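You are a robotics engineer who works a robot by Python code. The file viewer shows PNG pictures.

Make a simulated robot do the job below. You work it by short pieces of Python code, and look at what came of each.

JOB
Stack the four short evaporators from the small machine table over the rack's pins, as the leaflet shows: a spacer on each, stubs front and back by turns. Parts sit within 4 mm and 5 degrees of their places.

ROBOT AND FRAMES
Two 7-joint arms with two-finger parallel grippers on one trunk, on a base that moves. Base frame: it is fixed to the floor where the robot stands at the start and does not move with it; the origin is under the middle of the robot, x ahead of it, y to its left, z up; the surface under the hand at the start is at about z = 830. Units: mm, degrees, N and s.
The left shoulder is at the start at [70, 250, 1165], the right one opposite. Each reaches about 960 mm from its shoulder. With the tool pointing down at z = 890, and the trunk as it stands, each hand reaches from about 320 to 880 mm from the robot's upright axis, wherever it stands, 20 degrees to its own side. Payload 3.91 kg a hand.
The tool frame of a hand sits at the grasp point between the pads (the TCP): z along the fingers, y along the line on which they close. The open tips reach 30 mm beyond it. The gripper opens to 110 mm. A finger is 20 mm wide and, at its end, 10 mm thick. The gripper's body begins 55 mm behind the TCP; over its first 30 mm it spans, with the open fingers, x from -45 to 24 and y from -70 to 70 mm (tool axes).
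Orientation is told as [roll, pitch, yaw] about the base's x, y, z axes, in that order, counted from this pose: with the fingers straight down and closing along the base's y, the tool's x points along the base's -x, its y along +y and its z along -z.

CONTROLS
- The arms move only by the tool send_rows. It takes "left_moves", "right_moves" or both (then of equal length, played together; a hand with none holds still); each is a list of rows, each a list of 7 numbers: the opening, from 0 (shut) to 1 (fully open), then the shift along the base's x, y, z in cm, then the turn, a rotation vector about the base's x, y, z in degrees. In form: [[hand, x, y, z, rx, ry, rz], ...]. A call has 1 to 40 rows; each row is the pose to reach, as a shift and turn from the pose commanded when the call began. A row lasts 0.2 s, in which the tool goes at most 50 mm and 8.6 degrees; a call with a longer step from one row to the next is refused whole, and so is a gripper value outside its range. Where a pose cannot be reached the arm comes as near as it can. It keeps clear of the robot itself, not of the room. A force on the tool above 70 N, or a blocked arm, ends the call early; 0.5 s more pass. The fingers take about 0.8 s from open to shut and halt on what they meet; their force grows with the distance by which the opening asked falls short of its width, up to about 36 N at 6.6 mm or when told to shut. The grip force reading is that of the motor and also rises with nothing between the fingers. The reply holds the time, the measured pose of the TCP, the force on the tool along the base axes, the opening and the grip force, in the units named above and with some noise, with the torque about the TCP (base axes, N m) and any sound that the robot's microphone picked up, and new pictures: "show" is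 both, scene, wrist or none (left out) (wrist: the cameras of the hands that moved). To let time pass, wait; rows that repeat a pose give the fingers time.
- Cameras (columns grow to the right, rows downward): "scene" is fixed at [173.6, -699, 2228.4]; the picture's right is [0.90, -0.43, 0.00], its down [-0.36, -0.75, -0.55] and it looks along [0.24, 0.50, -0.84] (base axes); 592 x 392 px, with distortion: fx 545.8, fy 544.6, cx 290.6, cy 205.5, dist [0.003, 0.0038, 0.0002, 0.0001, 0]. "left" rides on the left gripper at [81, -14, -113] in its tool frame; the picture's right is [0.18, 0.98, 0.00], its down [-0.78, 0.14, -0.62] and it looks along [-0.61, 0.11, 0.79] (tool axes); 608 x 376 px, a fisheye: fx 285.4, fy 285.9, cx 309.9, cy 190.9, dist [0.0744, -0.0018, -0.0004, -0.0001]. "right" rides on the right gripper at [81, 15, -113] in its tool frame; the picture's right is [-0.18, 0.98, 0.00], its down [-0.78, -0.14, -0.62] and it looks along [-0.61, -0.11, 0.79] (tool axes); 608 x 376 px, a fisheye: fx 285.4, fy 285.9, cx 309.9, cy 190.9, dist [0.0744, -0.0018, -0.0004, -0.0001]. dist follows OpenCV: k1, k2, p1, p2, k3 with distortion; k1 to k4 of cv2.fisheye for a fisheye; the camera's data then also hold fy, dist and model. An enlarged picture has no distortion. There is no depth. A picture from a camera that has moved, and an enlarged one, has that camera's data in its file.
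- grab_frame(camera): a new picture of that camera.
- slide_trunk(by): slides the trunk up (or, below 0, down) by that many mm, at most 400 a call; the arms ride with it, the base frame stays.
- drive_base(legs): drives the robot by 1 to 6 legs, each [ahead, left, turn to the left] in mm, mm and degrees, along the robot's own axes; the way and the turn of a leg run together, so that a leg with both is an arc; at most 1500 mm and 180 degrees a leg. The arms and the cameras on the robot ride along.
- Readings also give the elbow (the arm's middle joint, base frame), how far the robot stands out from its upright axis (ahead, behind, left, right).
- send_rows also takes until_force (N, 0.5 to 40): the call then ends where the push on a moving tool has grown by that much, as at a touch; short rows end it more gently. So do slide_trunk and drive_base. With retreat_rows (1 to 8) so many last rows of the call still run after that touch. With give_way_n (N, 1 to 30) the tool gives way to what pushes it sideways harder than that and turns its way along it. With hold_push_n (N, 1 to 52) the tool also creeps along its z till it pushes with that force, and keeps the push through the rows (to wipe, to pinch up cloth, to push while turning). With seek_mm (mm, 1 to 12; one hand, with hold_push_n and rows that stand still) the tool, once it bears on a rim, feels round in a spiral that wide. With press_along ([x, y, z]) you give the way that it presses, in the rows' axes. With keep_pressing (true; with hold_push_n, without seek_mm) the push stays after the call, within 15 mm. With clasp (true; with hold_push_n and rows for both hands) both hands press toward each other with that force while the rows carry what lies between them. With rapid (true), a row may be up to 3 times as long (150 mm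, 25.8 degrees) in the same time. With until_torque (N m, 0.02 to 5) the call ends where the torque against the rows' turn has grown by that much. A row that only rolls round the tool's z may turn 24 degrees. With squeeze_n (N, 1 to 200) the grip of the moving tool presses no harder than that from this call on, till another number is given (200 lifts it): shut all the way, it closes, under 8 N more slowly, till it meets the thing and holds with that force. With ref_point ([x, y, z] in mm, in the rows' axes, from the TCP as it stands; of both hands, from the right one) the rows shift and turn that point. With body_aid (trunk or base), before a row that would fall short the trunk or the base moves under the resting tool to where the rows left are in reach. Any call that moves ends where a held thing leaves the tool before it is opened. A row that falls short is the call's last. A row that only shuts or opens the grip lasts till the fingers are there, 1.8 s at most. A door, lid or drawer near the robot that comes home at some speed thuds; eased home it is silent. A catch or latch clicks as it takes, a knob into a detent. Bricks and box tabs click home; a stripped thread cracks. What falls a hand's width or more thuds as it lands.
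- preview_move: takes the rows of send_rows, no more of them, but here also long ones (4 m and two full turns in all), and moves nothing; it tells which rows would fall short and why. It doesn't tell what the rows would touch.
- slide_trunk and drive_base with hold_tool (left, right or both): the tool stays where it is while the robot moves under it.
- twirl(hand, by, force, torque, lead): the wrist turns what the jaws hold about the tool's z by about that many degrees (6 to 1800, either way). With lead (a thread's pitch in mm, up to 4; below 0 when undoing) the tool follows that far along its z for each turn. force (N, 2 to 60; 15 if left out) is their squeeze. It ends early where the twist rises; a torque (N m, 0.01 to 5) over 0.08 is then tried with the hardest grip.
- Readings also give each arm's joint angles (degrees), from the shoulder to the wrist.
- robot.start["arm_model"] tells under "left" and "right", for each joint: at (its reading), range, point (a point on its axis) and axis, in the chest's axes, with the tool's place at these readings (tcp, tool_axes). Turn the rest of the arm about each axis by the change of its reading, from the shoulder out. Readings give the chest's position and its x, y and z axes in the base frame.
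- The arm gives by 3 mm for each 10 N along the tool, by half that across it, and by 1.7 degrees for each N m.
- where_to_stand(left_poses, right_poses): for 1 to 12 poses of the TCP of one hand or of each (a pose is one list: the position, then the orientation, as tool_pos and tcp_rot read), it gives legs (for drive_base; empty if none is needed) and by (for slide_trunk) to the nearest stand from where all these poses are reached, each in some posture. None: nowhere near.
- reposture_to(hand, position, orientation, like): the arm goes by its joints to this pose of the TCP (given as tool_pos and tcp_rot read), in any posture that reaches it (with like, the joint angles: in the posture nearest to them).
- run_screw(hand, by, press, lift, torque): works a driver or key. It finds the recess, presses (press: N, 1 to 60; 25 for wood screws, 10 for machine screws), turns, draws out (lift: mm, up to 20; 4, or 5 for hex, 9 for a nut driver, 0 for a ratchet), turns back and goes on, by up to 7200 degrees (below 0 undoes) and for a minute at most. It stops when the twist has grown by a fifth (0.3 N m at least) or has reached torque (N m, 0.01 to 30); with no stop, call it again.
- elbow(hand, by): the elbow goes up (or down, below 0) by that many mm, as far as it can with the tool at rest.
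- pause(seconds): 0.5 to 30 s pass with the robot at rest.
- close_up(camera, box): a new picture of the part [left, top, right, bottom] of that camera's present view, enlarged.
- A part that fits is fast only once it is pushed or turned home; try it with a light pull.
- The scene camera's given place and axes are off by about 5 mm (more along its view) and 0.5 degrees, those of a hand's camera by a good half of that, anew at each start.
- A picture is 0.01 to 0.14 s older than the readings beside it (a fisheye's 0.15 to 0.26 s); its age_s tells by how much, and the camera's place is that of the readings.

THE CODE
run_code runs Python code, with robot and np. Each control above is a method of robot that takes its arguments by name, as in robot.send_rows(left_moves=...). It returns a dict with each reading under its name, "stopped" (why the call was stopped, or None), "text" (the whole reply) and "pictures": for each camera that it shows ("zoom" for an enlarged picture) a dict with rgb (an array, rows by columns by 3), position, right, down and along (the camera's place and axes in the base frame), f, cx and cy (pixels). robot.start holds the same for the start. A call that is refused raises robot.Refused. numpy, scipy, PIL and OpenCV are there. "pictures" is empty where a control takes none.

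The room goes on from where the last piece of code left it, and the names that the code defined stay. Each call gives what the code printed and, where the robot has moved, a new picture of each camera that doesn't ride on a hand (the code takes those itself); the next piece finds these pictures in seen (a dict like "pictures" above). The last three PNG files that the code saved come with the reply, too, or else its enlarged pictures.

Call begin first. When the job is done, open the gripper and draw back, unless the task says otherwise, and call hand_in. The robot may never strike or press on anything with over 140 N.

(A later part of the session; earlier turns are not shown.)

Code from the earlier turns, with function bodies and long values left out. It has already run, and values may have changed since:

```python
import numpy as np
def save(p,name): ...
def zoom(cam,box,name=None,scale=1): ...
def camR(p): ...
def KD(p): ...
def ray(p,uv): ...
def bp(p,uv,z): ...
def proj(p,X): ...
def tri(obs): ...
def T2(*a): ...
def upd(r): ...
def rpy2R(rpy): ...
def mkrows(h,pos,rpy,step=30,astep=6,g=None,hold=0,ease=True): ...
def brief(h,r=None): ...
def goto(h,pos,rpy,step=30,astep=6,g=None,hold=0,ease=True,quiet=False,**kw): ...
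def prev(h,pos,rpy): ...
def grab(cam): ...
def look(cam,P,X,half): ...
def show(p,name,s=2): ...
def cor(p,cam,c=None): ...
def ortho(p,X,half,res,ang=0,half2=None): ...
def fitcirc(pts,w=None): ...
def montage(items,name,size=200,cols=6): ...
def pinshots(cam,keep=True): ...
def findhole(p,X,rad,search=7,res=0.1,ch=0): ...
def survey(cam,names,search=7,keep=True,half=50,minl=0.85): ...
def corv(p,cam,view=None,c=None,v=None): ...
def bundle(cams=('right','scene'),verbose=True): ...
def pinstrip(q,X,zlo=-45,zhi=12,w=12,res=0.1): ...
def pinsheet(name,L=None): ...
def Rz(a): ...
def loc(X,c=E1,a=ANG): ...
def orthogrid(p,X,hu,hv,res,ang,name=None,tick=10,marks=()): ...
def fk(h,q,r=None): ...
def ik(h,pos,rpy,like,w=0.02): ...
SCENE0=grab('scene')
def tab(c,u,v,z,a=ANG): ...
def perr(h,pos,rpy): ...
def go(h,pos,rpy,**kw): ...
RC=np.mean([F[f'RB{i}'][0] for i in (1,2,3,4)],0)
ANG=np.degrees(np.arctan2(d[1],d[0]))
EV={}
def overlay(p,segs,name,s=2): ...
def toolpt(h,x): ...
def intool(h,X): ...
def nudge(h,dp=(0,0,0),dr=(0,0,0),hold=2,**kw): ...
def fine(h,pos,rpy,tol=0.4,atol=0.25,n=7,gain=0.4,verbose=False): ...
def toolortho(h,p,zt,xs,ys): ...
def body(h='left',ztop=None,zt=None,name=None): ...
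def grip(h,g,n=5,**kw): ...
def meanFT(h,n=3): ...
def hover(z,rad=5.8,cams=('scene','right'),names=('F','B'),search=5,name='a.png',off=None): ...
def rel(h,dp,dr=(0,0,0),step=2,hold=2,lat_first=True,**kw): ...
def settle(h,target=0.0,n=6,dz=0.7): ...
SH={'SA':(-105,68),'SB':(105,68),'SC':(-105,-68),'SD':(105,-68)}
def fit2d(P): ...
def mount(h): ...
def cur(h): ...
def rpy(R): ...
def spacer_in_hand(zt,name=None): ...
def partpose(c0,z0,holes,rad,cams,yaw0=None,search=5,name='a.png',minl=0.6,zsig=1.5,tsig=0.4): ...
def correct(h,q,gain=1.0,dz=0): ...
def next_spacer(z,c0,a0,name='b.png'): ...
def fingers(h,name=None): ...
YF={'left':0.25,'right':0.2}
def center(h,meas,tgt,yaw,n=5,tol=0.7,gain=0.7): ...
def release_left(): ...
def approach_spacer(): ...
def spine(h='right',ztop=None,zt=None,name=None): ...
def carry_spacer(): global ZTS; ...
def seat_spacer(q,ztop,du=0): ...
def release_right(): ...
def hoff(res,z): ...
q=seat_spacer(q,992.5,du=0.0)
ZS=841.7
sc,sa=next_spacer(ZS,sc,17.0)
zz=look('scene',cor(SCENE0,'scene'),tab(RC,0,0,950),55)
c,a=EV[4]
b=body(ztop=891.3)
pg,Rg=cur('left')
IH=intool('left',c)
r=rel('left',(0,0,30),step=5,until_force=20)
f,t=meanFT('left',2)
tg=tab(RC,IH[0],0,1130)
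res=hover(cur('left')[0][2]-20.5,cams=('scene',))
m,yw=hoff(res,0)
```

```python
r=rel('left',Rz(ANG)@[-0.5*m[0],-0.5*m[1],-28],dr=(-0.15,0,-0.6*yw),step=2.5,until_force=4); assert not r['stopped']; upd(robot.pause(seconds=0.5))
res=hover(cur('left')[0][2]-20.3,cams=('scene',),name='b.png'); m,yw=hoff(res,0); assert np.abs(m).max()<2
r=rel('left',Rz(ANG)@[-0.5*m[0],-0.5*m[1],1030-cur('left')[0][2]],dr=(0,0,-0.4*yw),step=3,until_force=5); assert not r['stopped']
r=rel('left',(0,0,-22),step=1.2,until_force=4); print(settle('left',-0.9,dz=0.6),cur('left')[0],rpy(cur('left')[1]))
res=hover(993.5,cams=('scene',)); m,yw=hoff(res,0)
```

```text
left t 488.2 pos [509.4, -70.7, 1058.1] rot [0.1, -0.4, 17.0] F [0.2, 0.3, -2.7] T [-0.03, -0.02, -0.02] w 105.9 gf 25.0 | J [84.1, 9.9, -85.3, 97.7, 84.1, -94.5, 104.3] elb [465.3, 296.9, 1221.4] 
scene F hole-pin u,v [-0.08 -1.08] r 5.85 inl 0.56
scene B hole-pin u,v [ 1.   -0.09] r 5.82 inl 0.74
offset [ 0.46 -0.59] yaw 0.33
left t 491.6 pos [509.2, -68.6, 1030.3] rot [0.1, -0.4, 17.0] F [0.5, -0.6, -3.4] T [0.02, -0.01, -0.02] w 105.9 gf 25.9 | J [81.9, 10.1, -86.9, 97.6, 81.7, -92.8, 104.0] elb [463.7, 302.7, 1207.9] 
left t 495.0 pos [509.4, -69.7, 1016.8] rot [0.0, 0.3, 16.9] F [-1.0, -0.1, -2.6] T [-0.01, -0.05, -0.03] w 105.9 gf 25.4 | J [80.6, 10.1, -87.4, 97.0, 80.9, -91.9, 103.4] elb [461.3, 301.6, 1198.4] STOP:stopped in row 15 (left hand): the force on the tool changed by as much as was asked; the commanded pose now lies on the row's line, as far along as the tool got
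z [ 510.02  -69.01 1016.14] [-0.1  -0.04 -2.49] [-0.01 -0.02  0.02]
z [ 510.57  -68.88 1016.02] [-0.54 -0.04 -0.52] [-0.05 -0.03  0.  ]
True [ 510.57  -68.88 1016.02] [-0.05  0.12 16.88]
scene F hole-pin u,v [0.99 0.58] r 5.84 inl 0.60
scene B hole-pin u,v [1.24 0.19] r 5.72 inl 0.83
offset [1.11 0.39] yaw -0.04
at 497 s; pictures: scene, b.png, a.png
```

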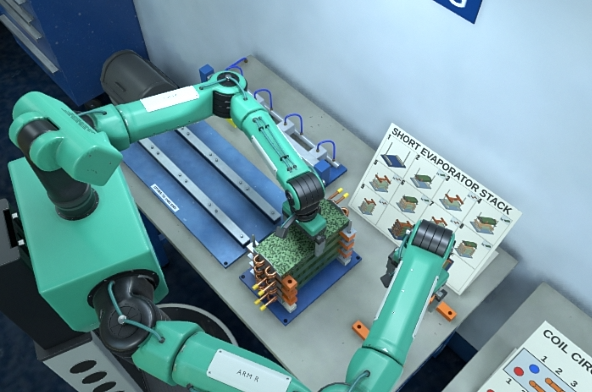

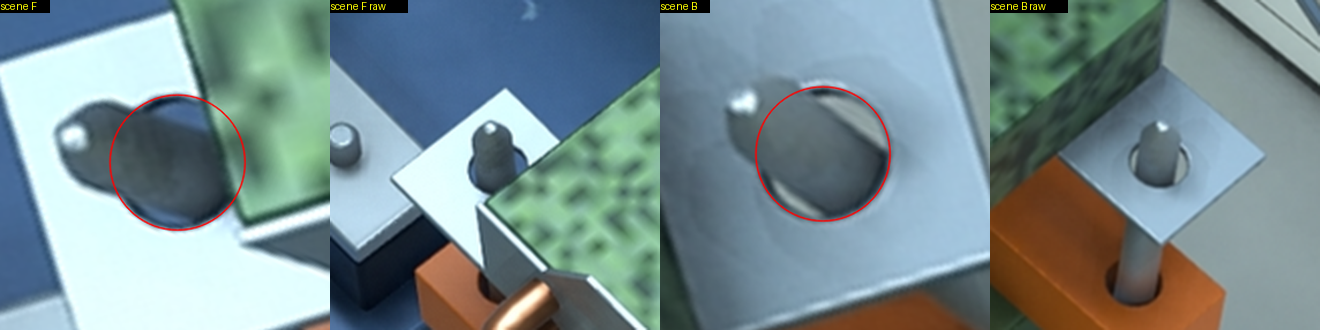

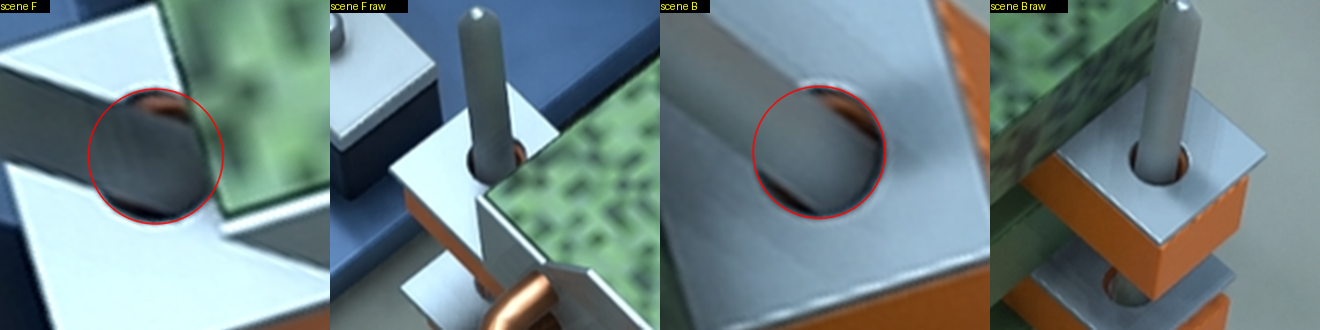

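```python
release_left()
res=hover(994.5,cams=('scene',),name='c.png'); m,yw=hoff(res,0)
ih=approach_spacer(); assert abs(ih[0])<4 and abs(ih[1])<2.5
q=carry_spacer()
```

```text
left t 497.8 pos [510.3, -69.1, 1015.7] rot [0.0, -0.1, 16.9] F [0.5, 0.9, 0.8] T [0.03, 0.0, 0.01] w 110.1 gf 0.1 | J [80.6, 10.1, -87.5, 96.9, 80.7, -91.9, 103.4] elb [463.1, 300.3, 1199.0] 
left t 500.2 pos [507.7, -69.1, 1059.4] rot [0.0, -0.1, 16.9] F [0.0, 0.3, 0.2] T [0.02, -0.03, -0.02] w 110.1 gf 0.1 | J [83.5, 10.0, -84.3, 97.8, 84.1, -95.3, 104.1] elb [464.2, 302.9, 1222.8] 
left t 506.1 pos [389.0, 174.9, 1231.8] rot [-0.2, 0.2, 17.2] F [0.8, -0.8, -0.5] T [-0.01, 0.01, 0.01] w 16.1 gf 0.1 | J [103.0, 47.7, -74.2, 130.6, 113.6, -102.6, 104.0] elb [346.7, 532.0, 1329.8] 
scene F hole-pin u,v [0.67 0.25] r 5.80 inl 0.57
scene B hole-pin u,v [ 0.72 -0.05] r 5.71 inl 0.78
offset [0.7 0.1] yaw -0.05
right t 510.4 pos [684.5, -337.3, 879.3] rot [0.3, 0.5, 16.2] F [-0.6, -1.0, -0.3] T [0.01, 0.0, -0.01] w 49.0 gf 0.1 | J [78.8, 41.8, -100.8, 72.2, -92.3, 70.3, -164.6] elb [371.6, -500.1, 1198.0] 
{'y': 0.53, 'yaw': -0.02}
right t 512.8 pos [683.3, -336.6, 855.0] rot [0.3, 0.4, 16.2] F [-1.2, -0.2, -0.9] T [-0.02, 0.01, -0.03] w 49.0 gf 0.0 | J [76.8, 40.8, -100.9, 70.2, -92.8, 68.4, -165.3] elb [378.2, -496.5, 1182.8] 
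[ 683.57 -338.49  856.38] [ 0.32  0.38 16.08]
{'y': 1.1, 'yaw': 0.0}
in hand x 0.50 y 1.10 yaw 0.00
right t 515.2 pos [683.7, -336.4, 855.0] rot [0.1, 0.3, 16.1] F [-0.5, -0.5, 1.1] T [0.01, 0.02, 0.01] w 21.7 gf 27.0 | J [76.9, 40.8, -101.0, 70.3, -93.1, 68.3, -165.1] elb [378.6, -495.7, 1186.3] 
right t 518.0 pos [684.9, -336.2, 884.9] rot [0.1, 0.3, 16.1] F [0.6, -0.9, -2.0] T [-0.01, 0.01, 0.0] w 21.7 gf 26.7 | J [79.2, 42.2, -100.3, 72.9, -92.6, 71.0, -164.3] elb [372.1, -508.6, 1201.0] 
[-0.07 -0.17 -1.3 ] [ 0.   -0.    0.01]
{'y': 0.1, 'yaw': 0.0}
in hand x 0.50 y 0.10 yaw 0.00
right t 528.9 pos [505.7, -70.7, 1095.6] rot [-0.3, -0.2, 17.5] F [0.6, 0.1, -1.9] T [0.0, 0.0, 0.0] w 21.7 gf 26.8 | J [96.2, 30.0, -93.5, 111.7, -85.7, 87.8, -116.0] elb [426.6, -432.2, 1299.9] 
   scene SA [-0.25 -1.49]
   scene SC [ 0.95 -1.  ]
   scene SD [1.9  0.99]
   left SB [ 1.47 -0.71]
   left SC [ 1.03 -1.63]
   left SD [ 3.15 -2.56]
pose vs rack u,v,z [   0.43   -0.46 1082.77] rpy [-0.31 -0.48  0.42] n 6 maxres 0.8
 tool [ 505.42  -71.87 1094.86] [-0.03  0.18 16.97] [505.1, -70.6, 1095.2] [0.0, 0.3, 16.9]
   scene SA [0.38 1.2 ]
   scene SC [0.12 1.09]
   scene SD [0.54 0.66]
   left SB [ 2.02 -1.44]
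   left SC [-0.21 -1.96]
   left SD [ 1.36 -3.12]
pose vs rack u,v,z [  -0.31    0.14 1082.49] rpy [-0.09 -0.11 -0.13] n 6 maxres 0.8
at 531 s; pictures: scene, c.png, b.png, a.png
```

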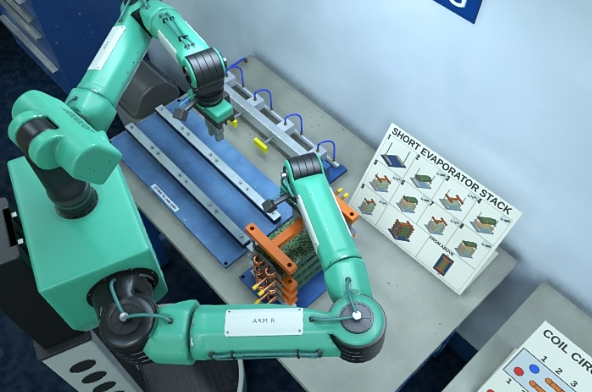

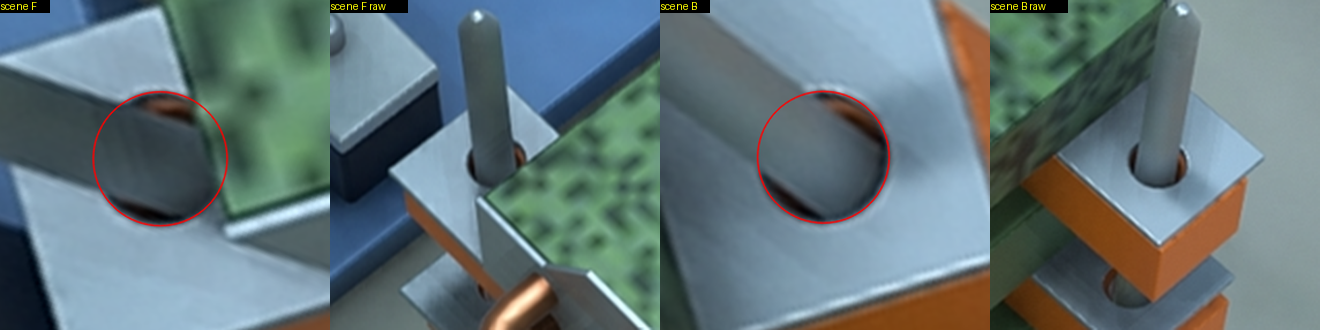

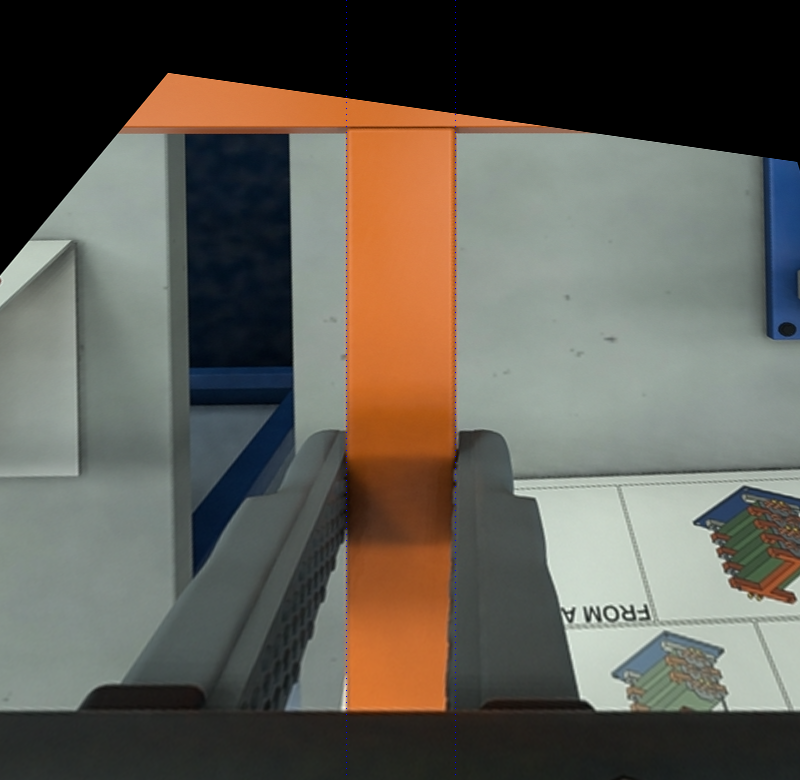

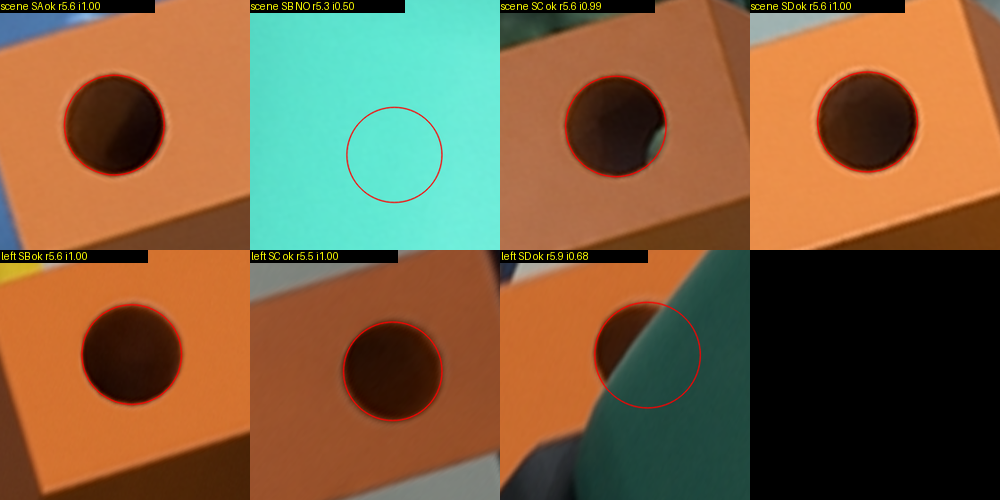

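```python
q=seat_spacer(q,1040,du=0.4)
```

```text
right t 534.0 pos [505.2, -69.6, 1069.7] rot [0.0, 0.3, 16.9] F [0.4, 0.4, -0.8] T [0.03, -0.01, 0.01] w 21.7 gf 26.9 | J [93.8, 29.9, -94.8, 111.6, -88.0, 86.1, -115.5] elb [425.1, -433.4, 1287.1] 
   scene SA [0.12 0.89]
   scene SC [-0.16  0.88]
   scene SD [-0.    0.42]
   left SB [ 0.84 -0.06]
   left SC [-0.09  0.25]
pose vs rack u,v,z [  -0.08    0.51 1056.13] rpy [-0.   -0.06 -0.1 ] n 5 maxres 0.6
right t 538.4 pos [504.0, -71.3, 1053.4] rot [0.1, 0.3, 16.9] F [0.4, 0.4, 0.3] T [0.08, -0.01, -0.02] w 21.7 gf 27.0 | J [92.5, 30.0, -95.6, 111.5, -89.6, 85.1, -115.5] elb [427.8, -433.4, 1278.7] STOP:stopped in row 17 (right hand): the force on the tool changed by as much as was asked; the commanded pose now lies on the row's line, as far along as the tool got
z [ 505.32  -71.38 1052.71] [ 0.2  -0.19 -0.22] [ 0.04  0.01 -0.02]
True
   scene SA [0.62 0.82]
   scene SC [0.3  0.62]
   scene SD [0.78 0.16]
   left SB [ 2.21 -2.05]
pose vs rack u,v,z [   0.01   -0.22 1040.23] rpy [ 0.05 -0.17 -0.15] n 4 maxres 0.7
at 539 s; pictures: scene, b.png, a.png
```

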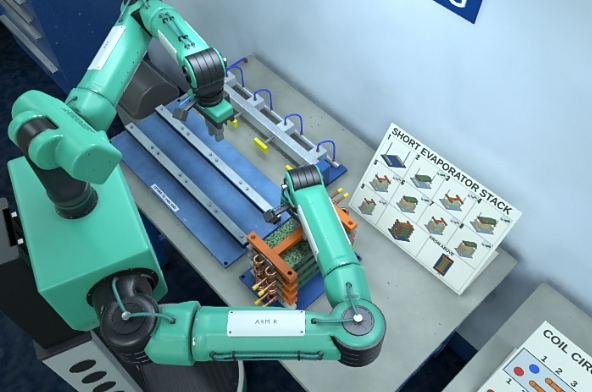

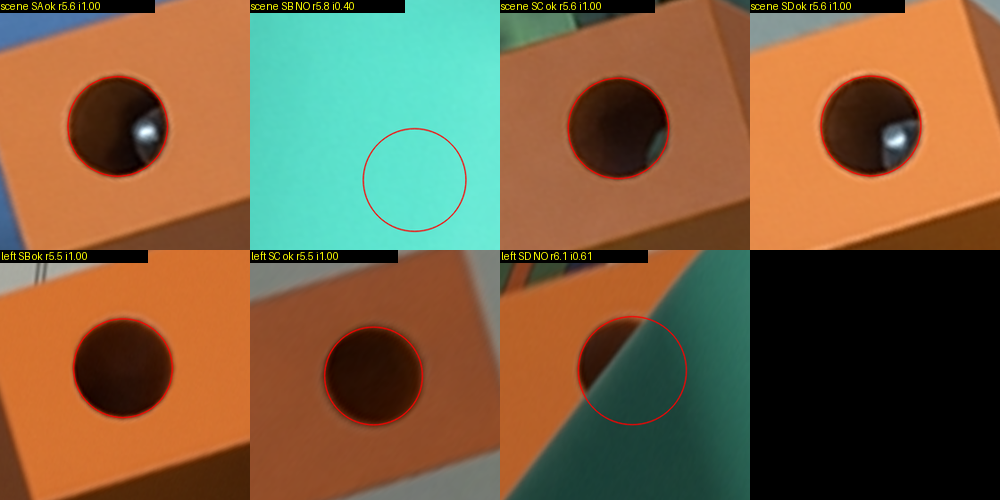

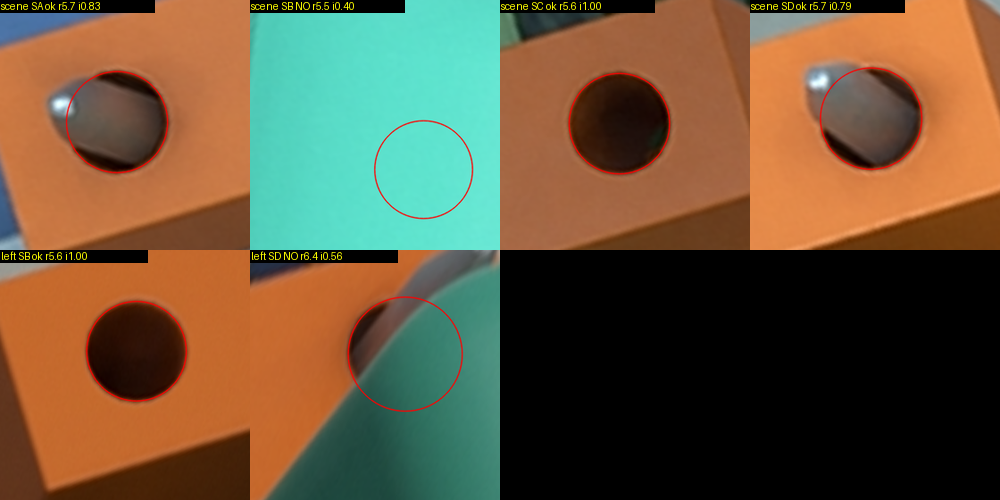

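```python
grip('right',0.45,n=4)
r=rel('right',(0,0,40),step=5,until_force=6); assert not r['stopped']
p,_=cur('right'); go('right',(p[0],p[1],1190),(0,0,ANG),step=20,quiet=True)
go('right',(600,-430,1220),(0,0,5),g=1.0,hold=2)
go('left',tab(RC,0,330,1120),(0,0,ANG),quiet=True)
go('left',tab(RC,0,300,1080),(-25,0,0),quiet=True) if False else None
Rv=Rz(ANG-90)@rpy2R((0,-28,0))
go('left',tab(RC,0,290,1060),Rv,g=1.0,hold=2); upd(robot.pause(seconds=1.0))
q=partpose(RC,1040,SH,5.6,('scene',),name=None)
P=grab('left'); zl=look('left',cor(P,'left'),tab(RC,0,0,950),140); show(zl,'a.png',2)
zs=look('scene',cor(SCENE0,'scene'),tab(RC,0,0,960),62); show(zs,'b.png',2)
zz=zoom('scene',[383,212,420,249],'c.png',1.5)
```

```text
right t 540.0 pos [503.8, -71.3, 1053.6] rot [0.0, 0.4, 16.9] F [-0.7, -0.5, 0.7] T [-0.04, 0.0, 0.01] w 49.3 gf 0.0 | J [92.5, 30.0, -95.6, 111.5, -89.5, 85.2, -115.5] elb [427.8, -433.4, 1278.7] 
right t 542.2 pos [505.1, -70.7, 1092.9] rot [0.1, 0.4, 16.9] F [-0.7, -0.4, -0.2] T [0.01, 0.0, 0.03] w 49.3 gf 0.1 | J [95.4, 30.1, -92.9, 111.4, -85.6, 88.1, -115.8] elb [425.8, -434.0, 1297.0] 
right t 548.3 pos [599.9, -427.7, 1218.2] rot [0.2, -0.3, 5.3] F [-0.2, 0.2, 0.1] T [-0.01, -0.01, -0.01] w 110.0 gf 0.1 | J [103.5, 60.9, -87.0, 90.1, -83.4, 104.3, -155.1] elb [275.6, -591.2, 1315.0] 
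left t 554.3 pos [420.0, 204.4, 1061.1] rot [0.7, -27.9, -73.3] F [-0.4, 0.3, -1.2] T [0.03, 0.01, 0.0] w 109.7 gf 0.0 | J [72.7, 70.1, -79.0, 136.5, 85.2, -62.8, -8.1] elb [218.6, 618.4, 1230.0] 
   scene SA [0.11 0.12]
   scene SB [ 0.25 -0.29]
   scene SC [-0.2  0.1]
   scene SD [ 0.02 -0.37]
pose vs rack u,v,z [  -0.14   -0.28 1040.41] rpy [-0.02 -0.05 -0.11] n 4 maxres 0.3
at 555 s; pictures: scene, a.png, b.png, c.png
```

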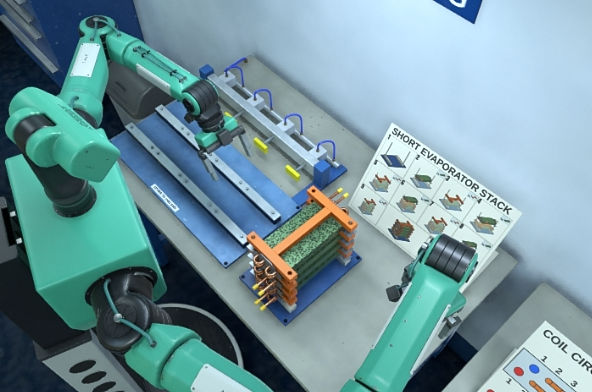

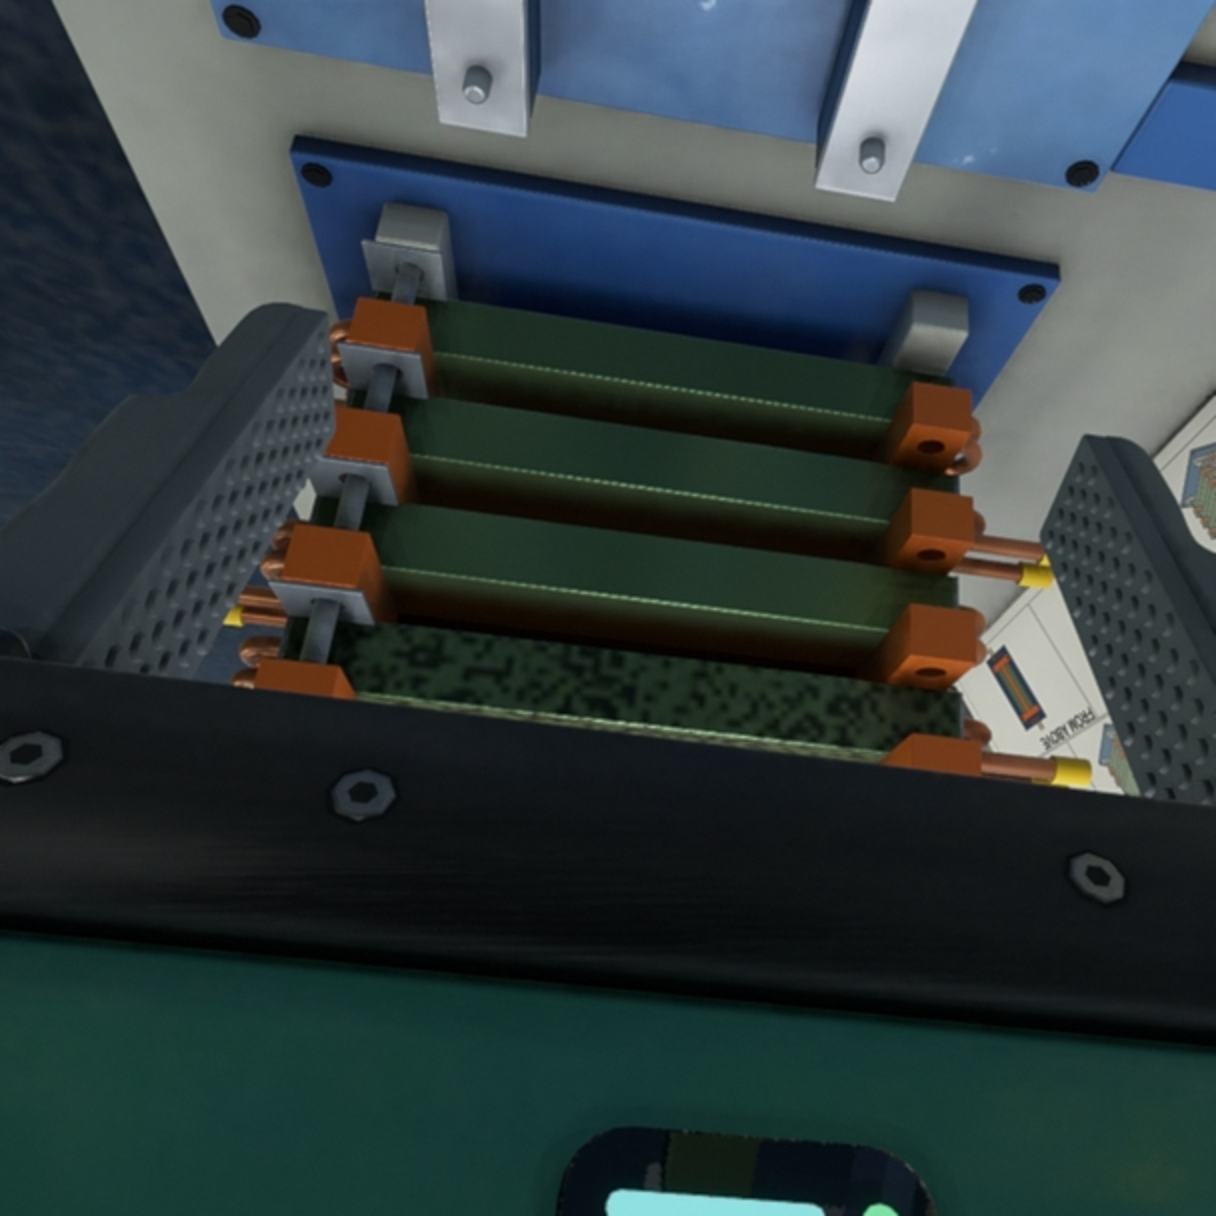

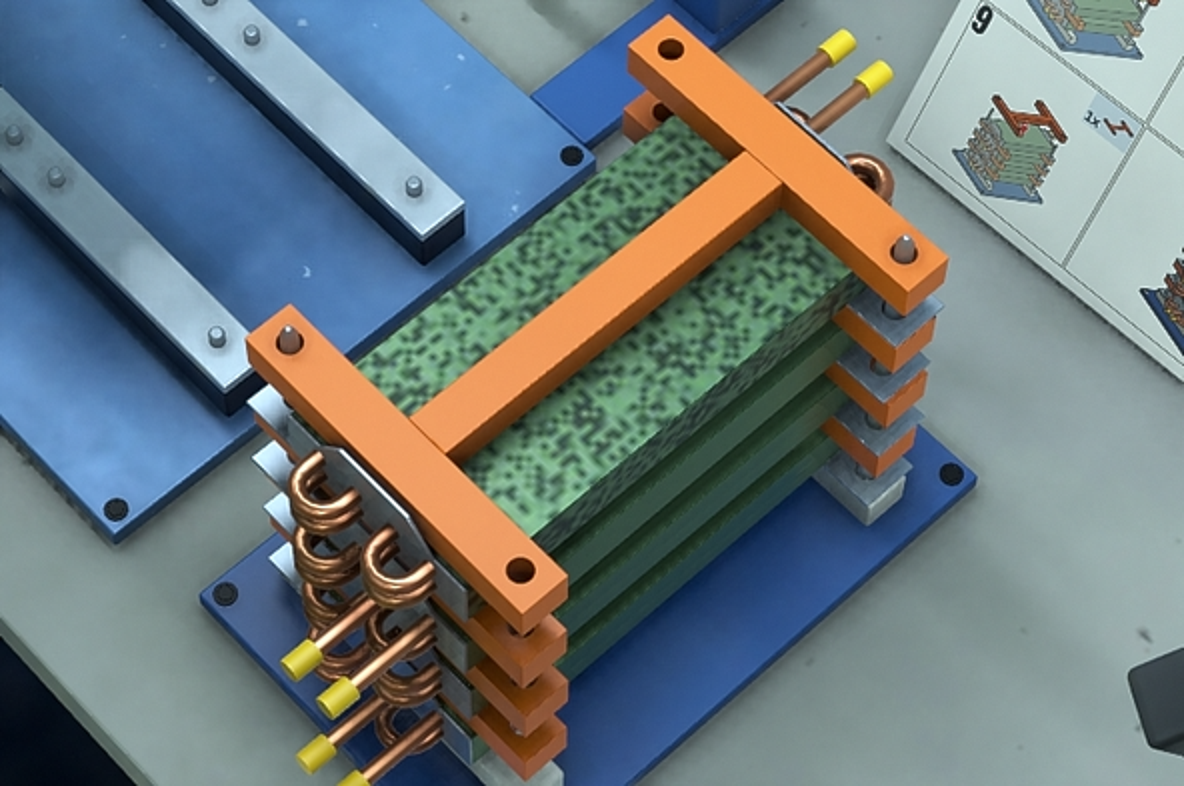

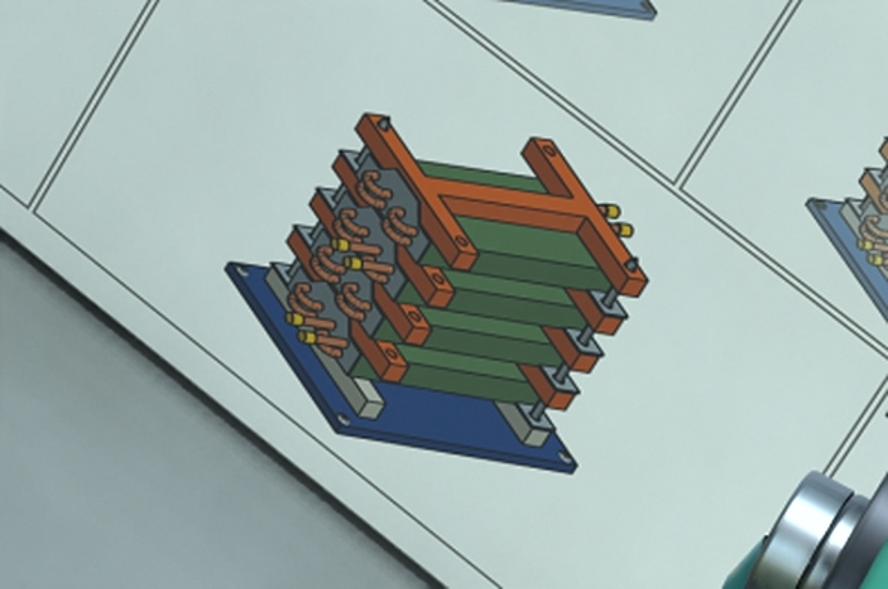

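```python
go('left',(430,340,1220),(0,0,-40),hold=2); upd(robot.pause(seconds=2))
q=partpose(RC,1040.3,SH,5.6,('scene',),name=None); brief('left'); brief('right')
show(grab('scene'),'a.png',2)
```

```text
left t 558.2 pos [428.9, 341.7, 1220.9] rot [-0.4, 0.2, -39.9] F [0.4, 0.0, -0.2] T [-0.01, -0.01, 0.0] w 109.7 gf 0.1 | J [97.6, 71.2, -73.7, 124.4, 106.2, -107.8, 16.2] elb [214.4, 622.7, 1292.9] 
   scene SA [ 0.01 -0.02]
   scene SB [ 0.1  -0.43]
   scene SC [-0.3  -0.01]
   scene SD [-0.12 -0.47]
pose vs rack u,v,z [  -0.2    -0.34 1040.56] rpy [-0.03 -0.04 -0.1 ] n 4 maxres 0.2
left t 560.2 pos [429.0, 341.6, 1220.8] rot [-0.4, 0.2, -39.9] F [0.6, 0.0, -0.2] T [0.03, 0.02, -0.03] w 109.7 gf 0.2 | J [97.6, 71.2, -73.7, 124.5, 106.1, -107.8, 16.1] elb [214.4, 622.7, 1292.9] 
right t 560.2 pos [598.4, -426.8, 1220.3] rot [0.2, -0.3, 5.3] F [-0.2, -0.3, 0.6] T [-0.02, -0.04, 0.01] w 110.0 gf 0.0 | J [103.6, 61.1, -87.7, 90.4, -83.3, 103.6, -155.1] elb [274.3, -592.8, 1319.0]
at 560 s; pictures: scene, a.png
```

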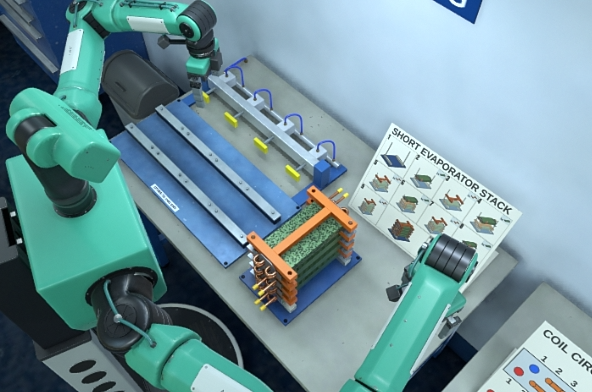

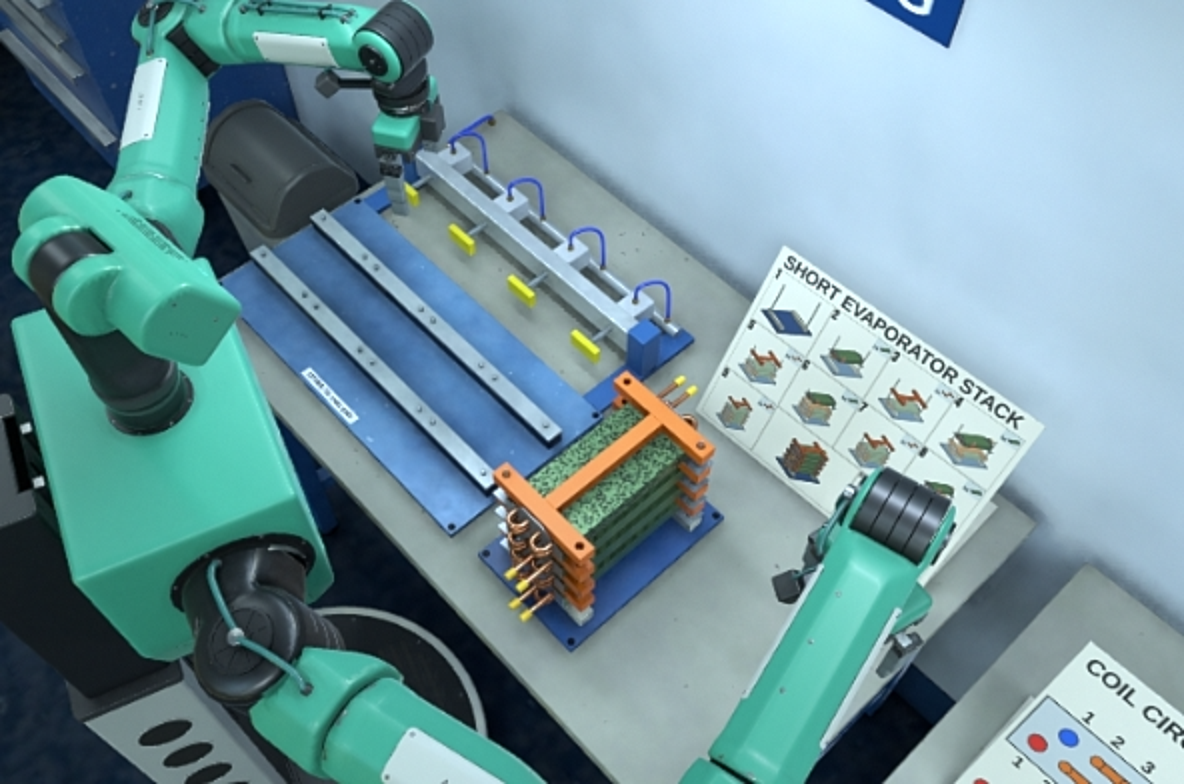

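Request:
hand_in()

```text
Handed in.
```

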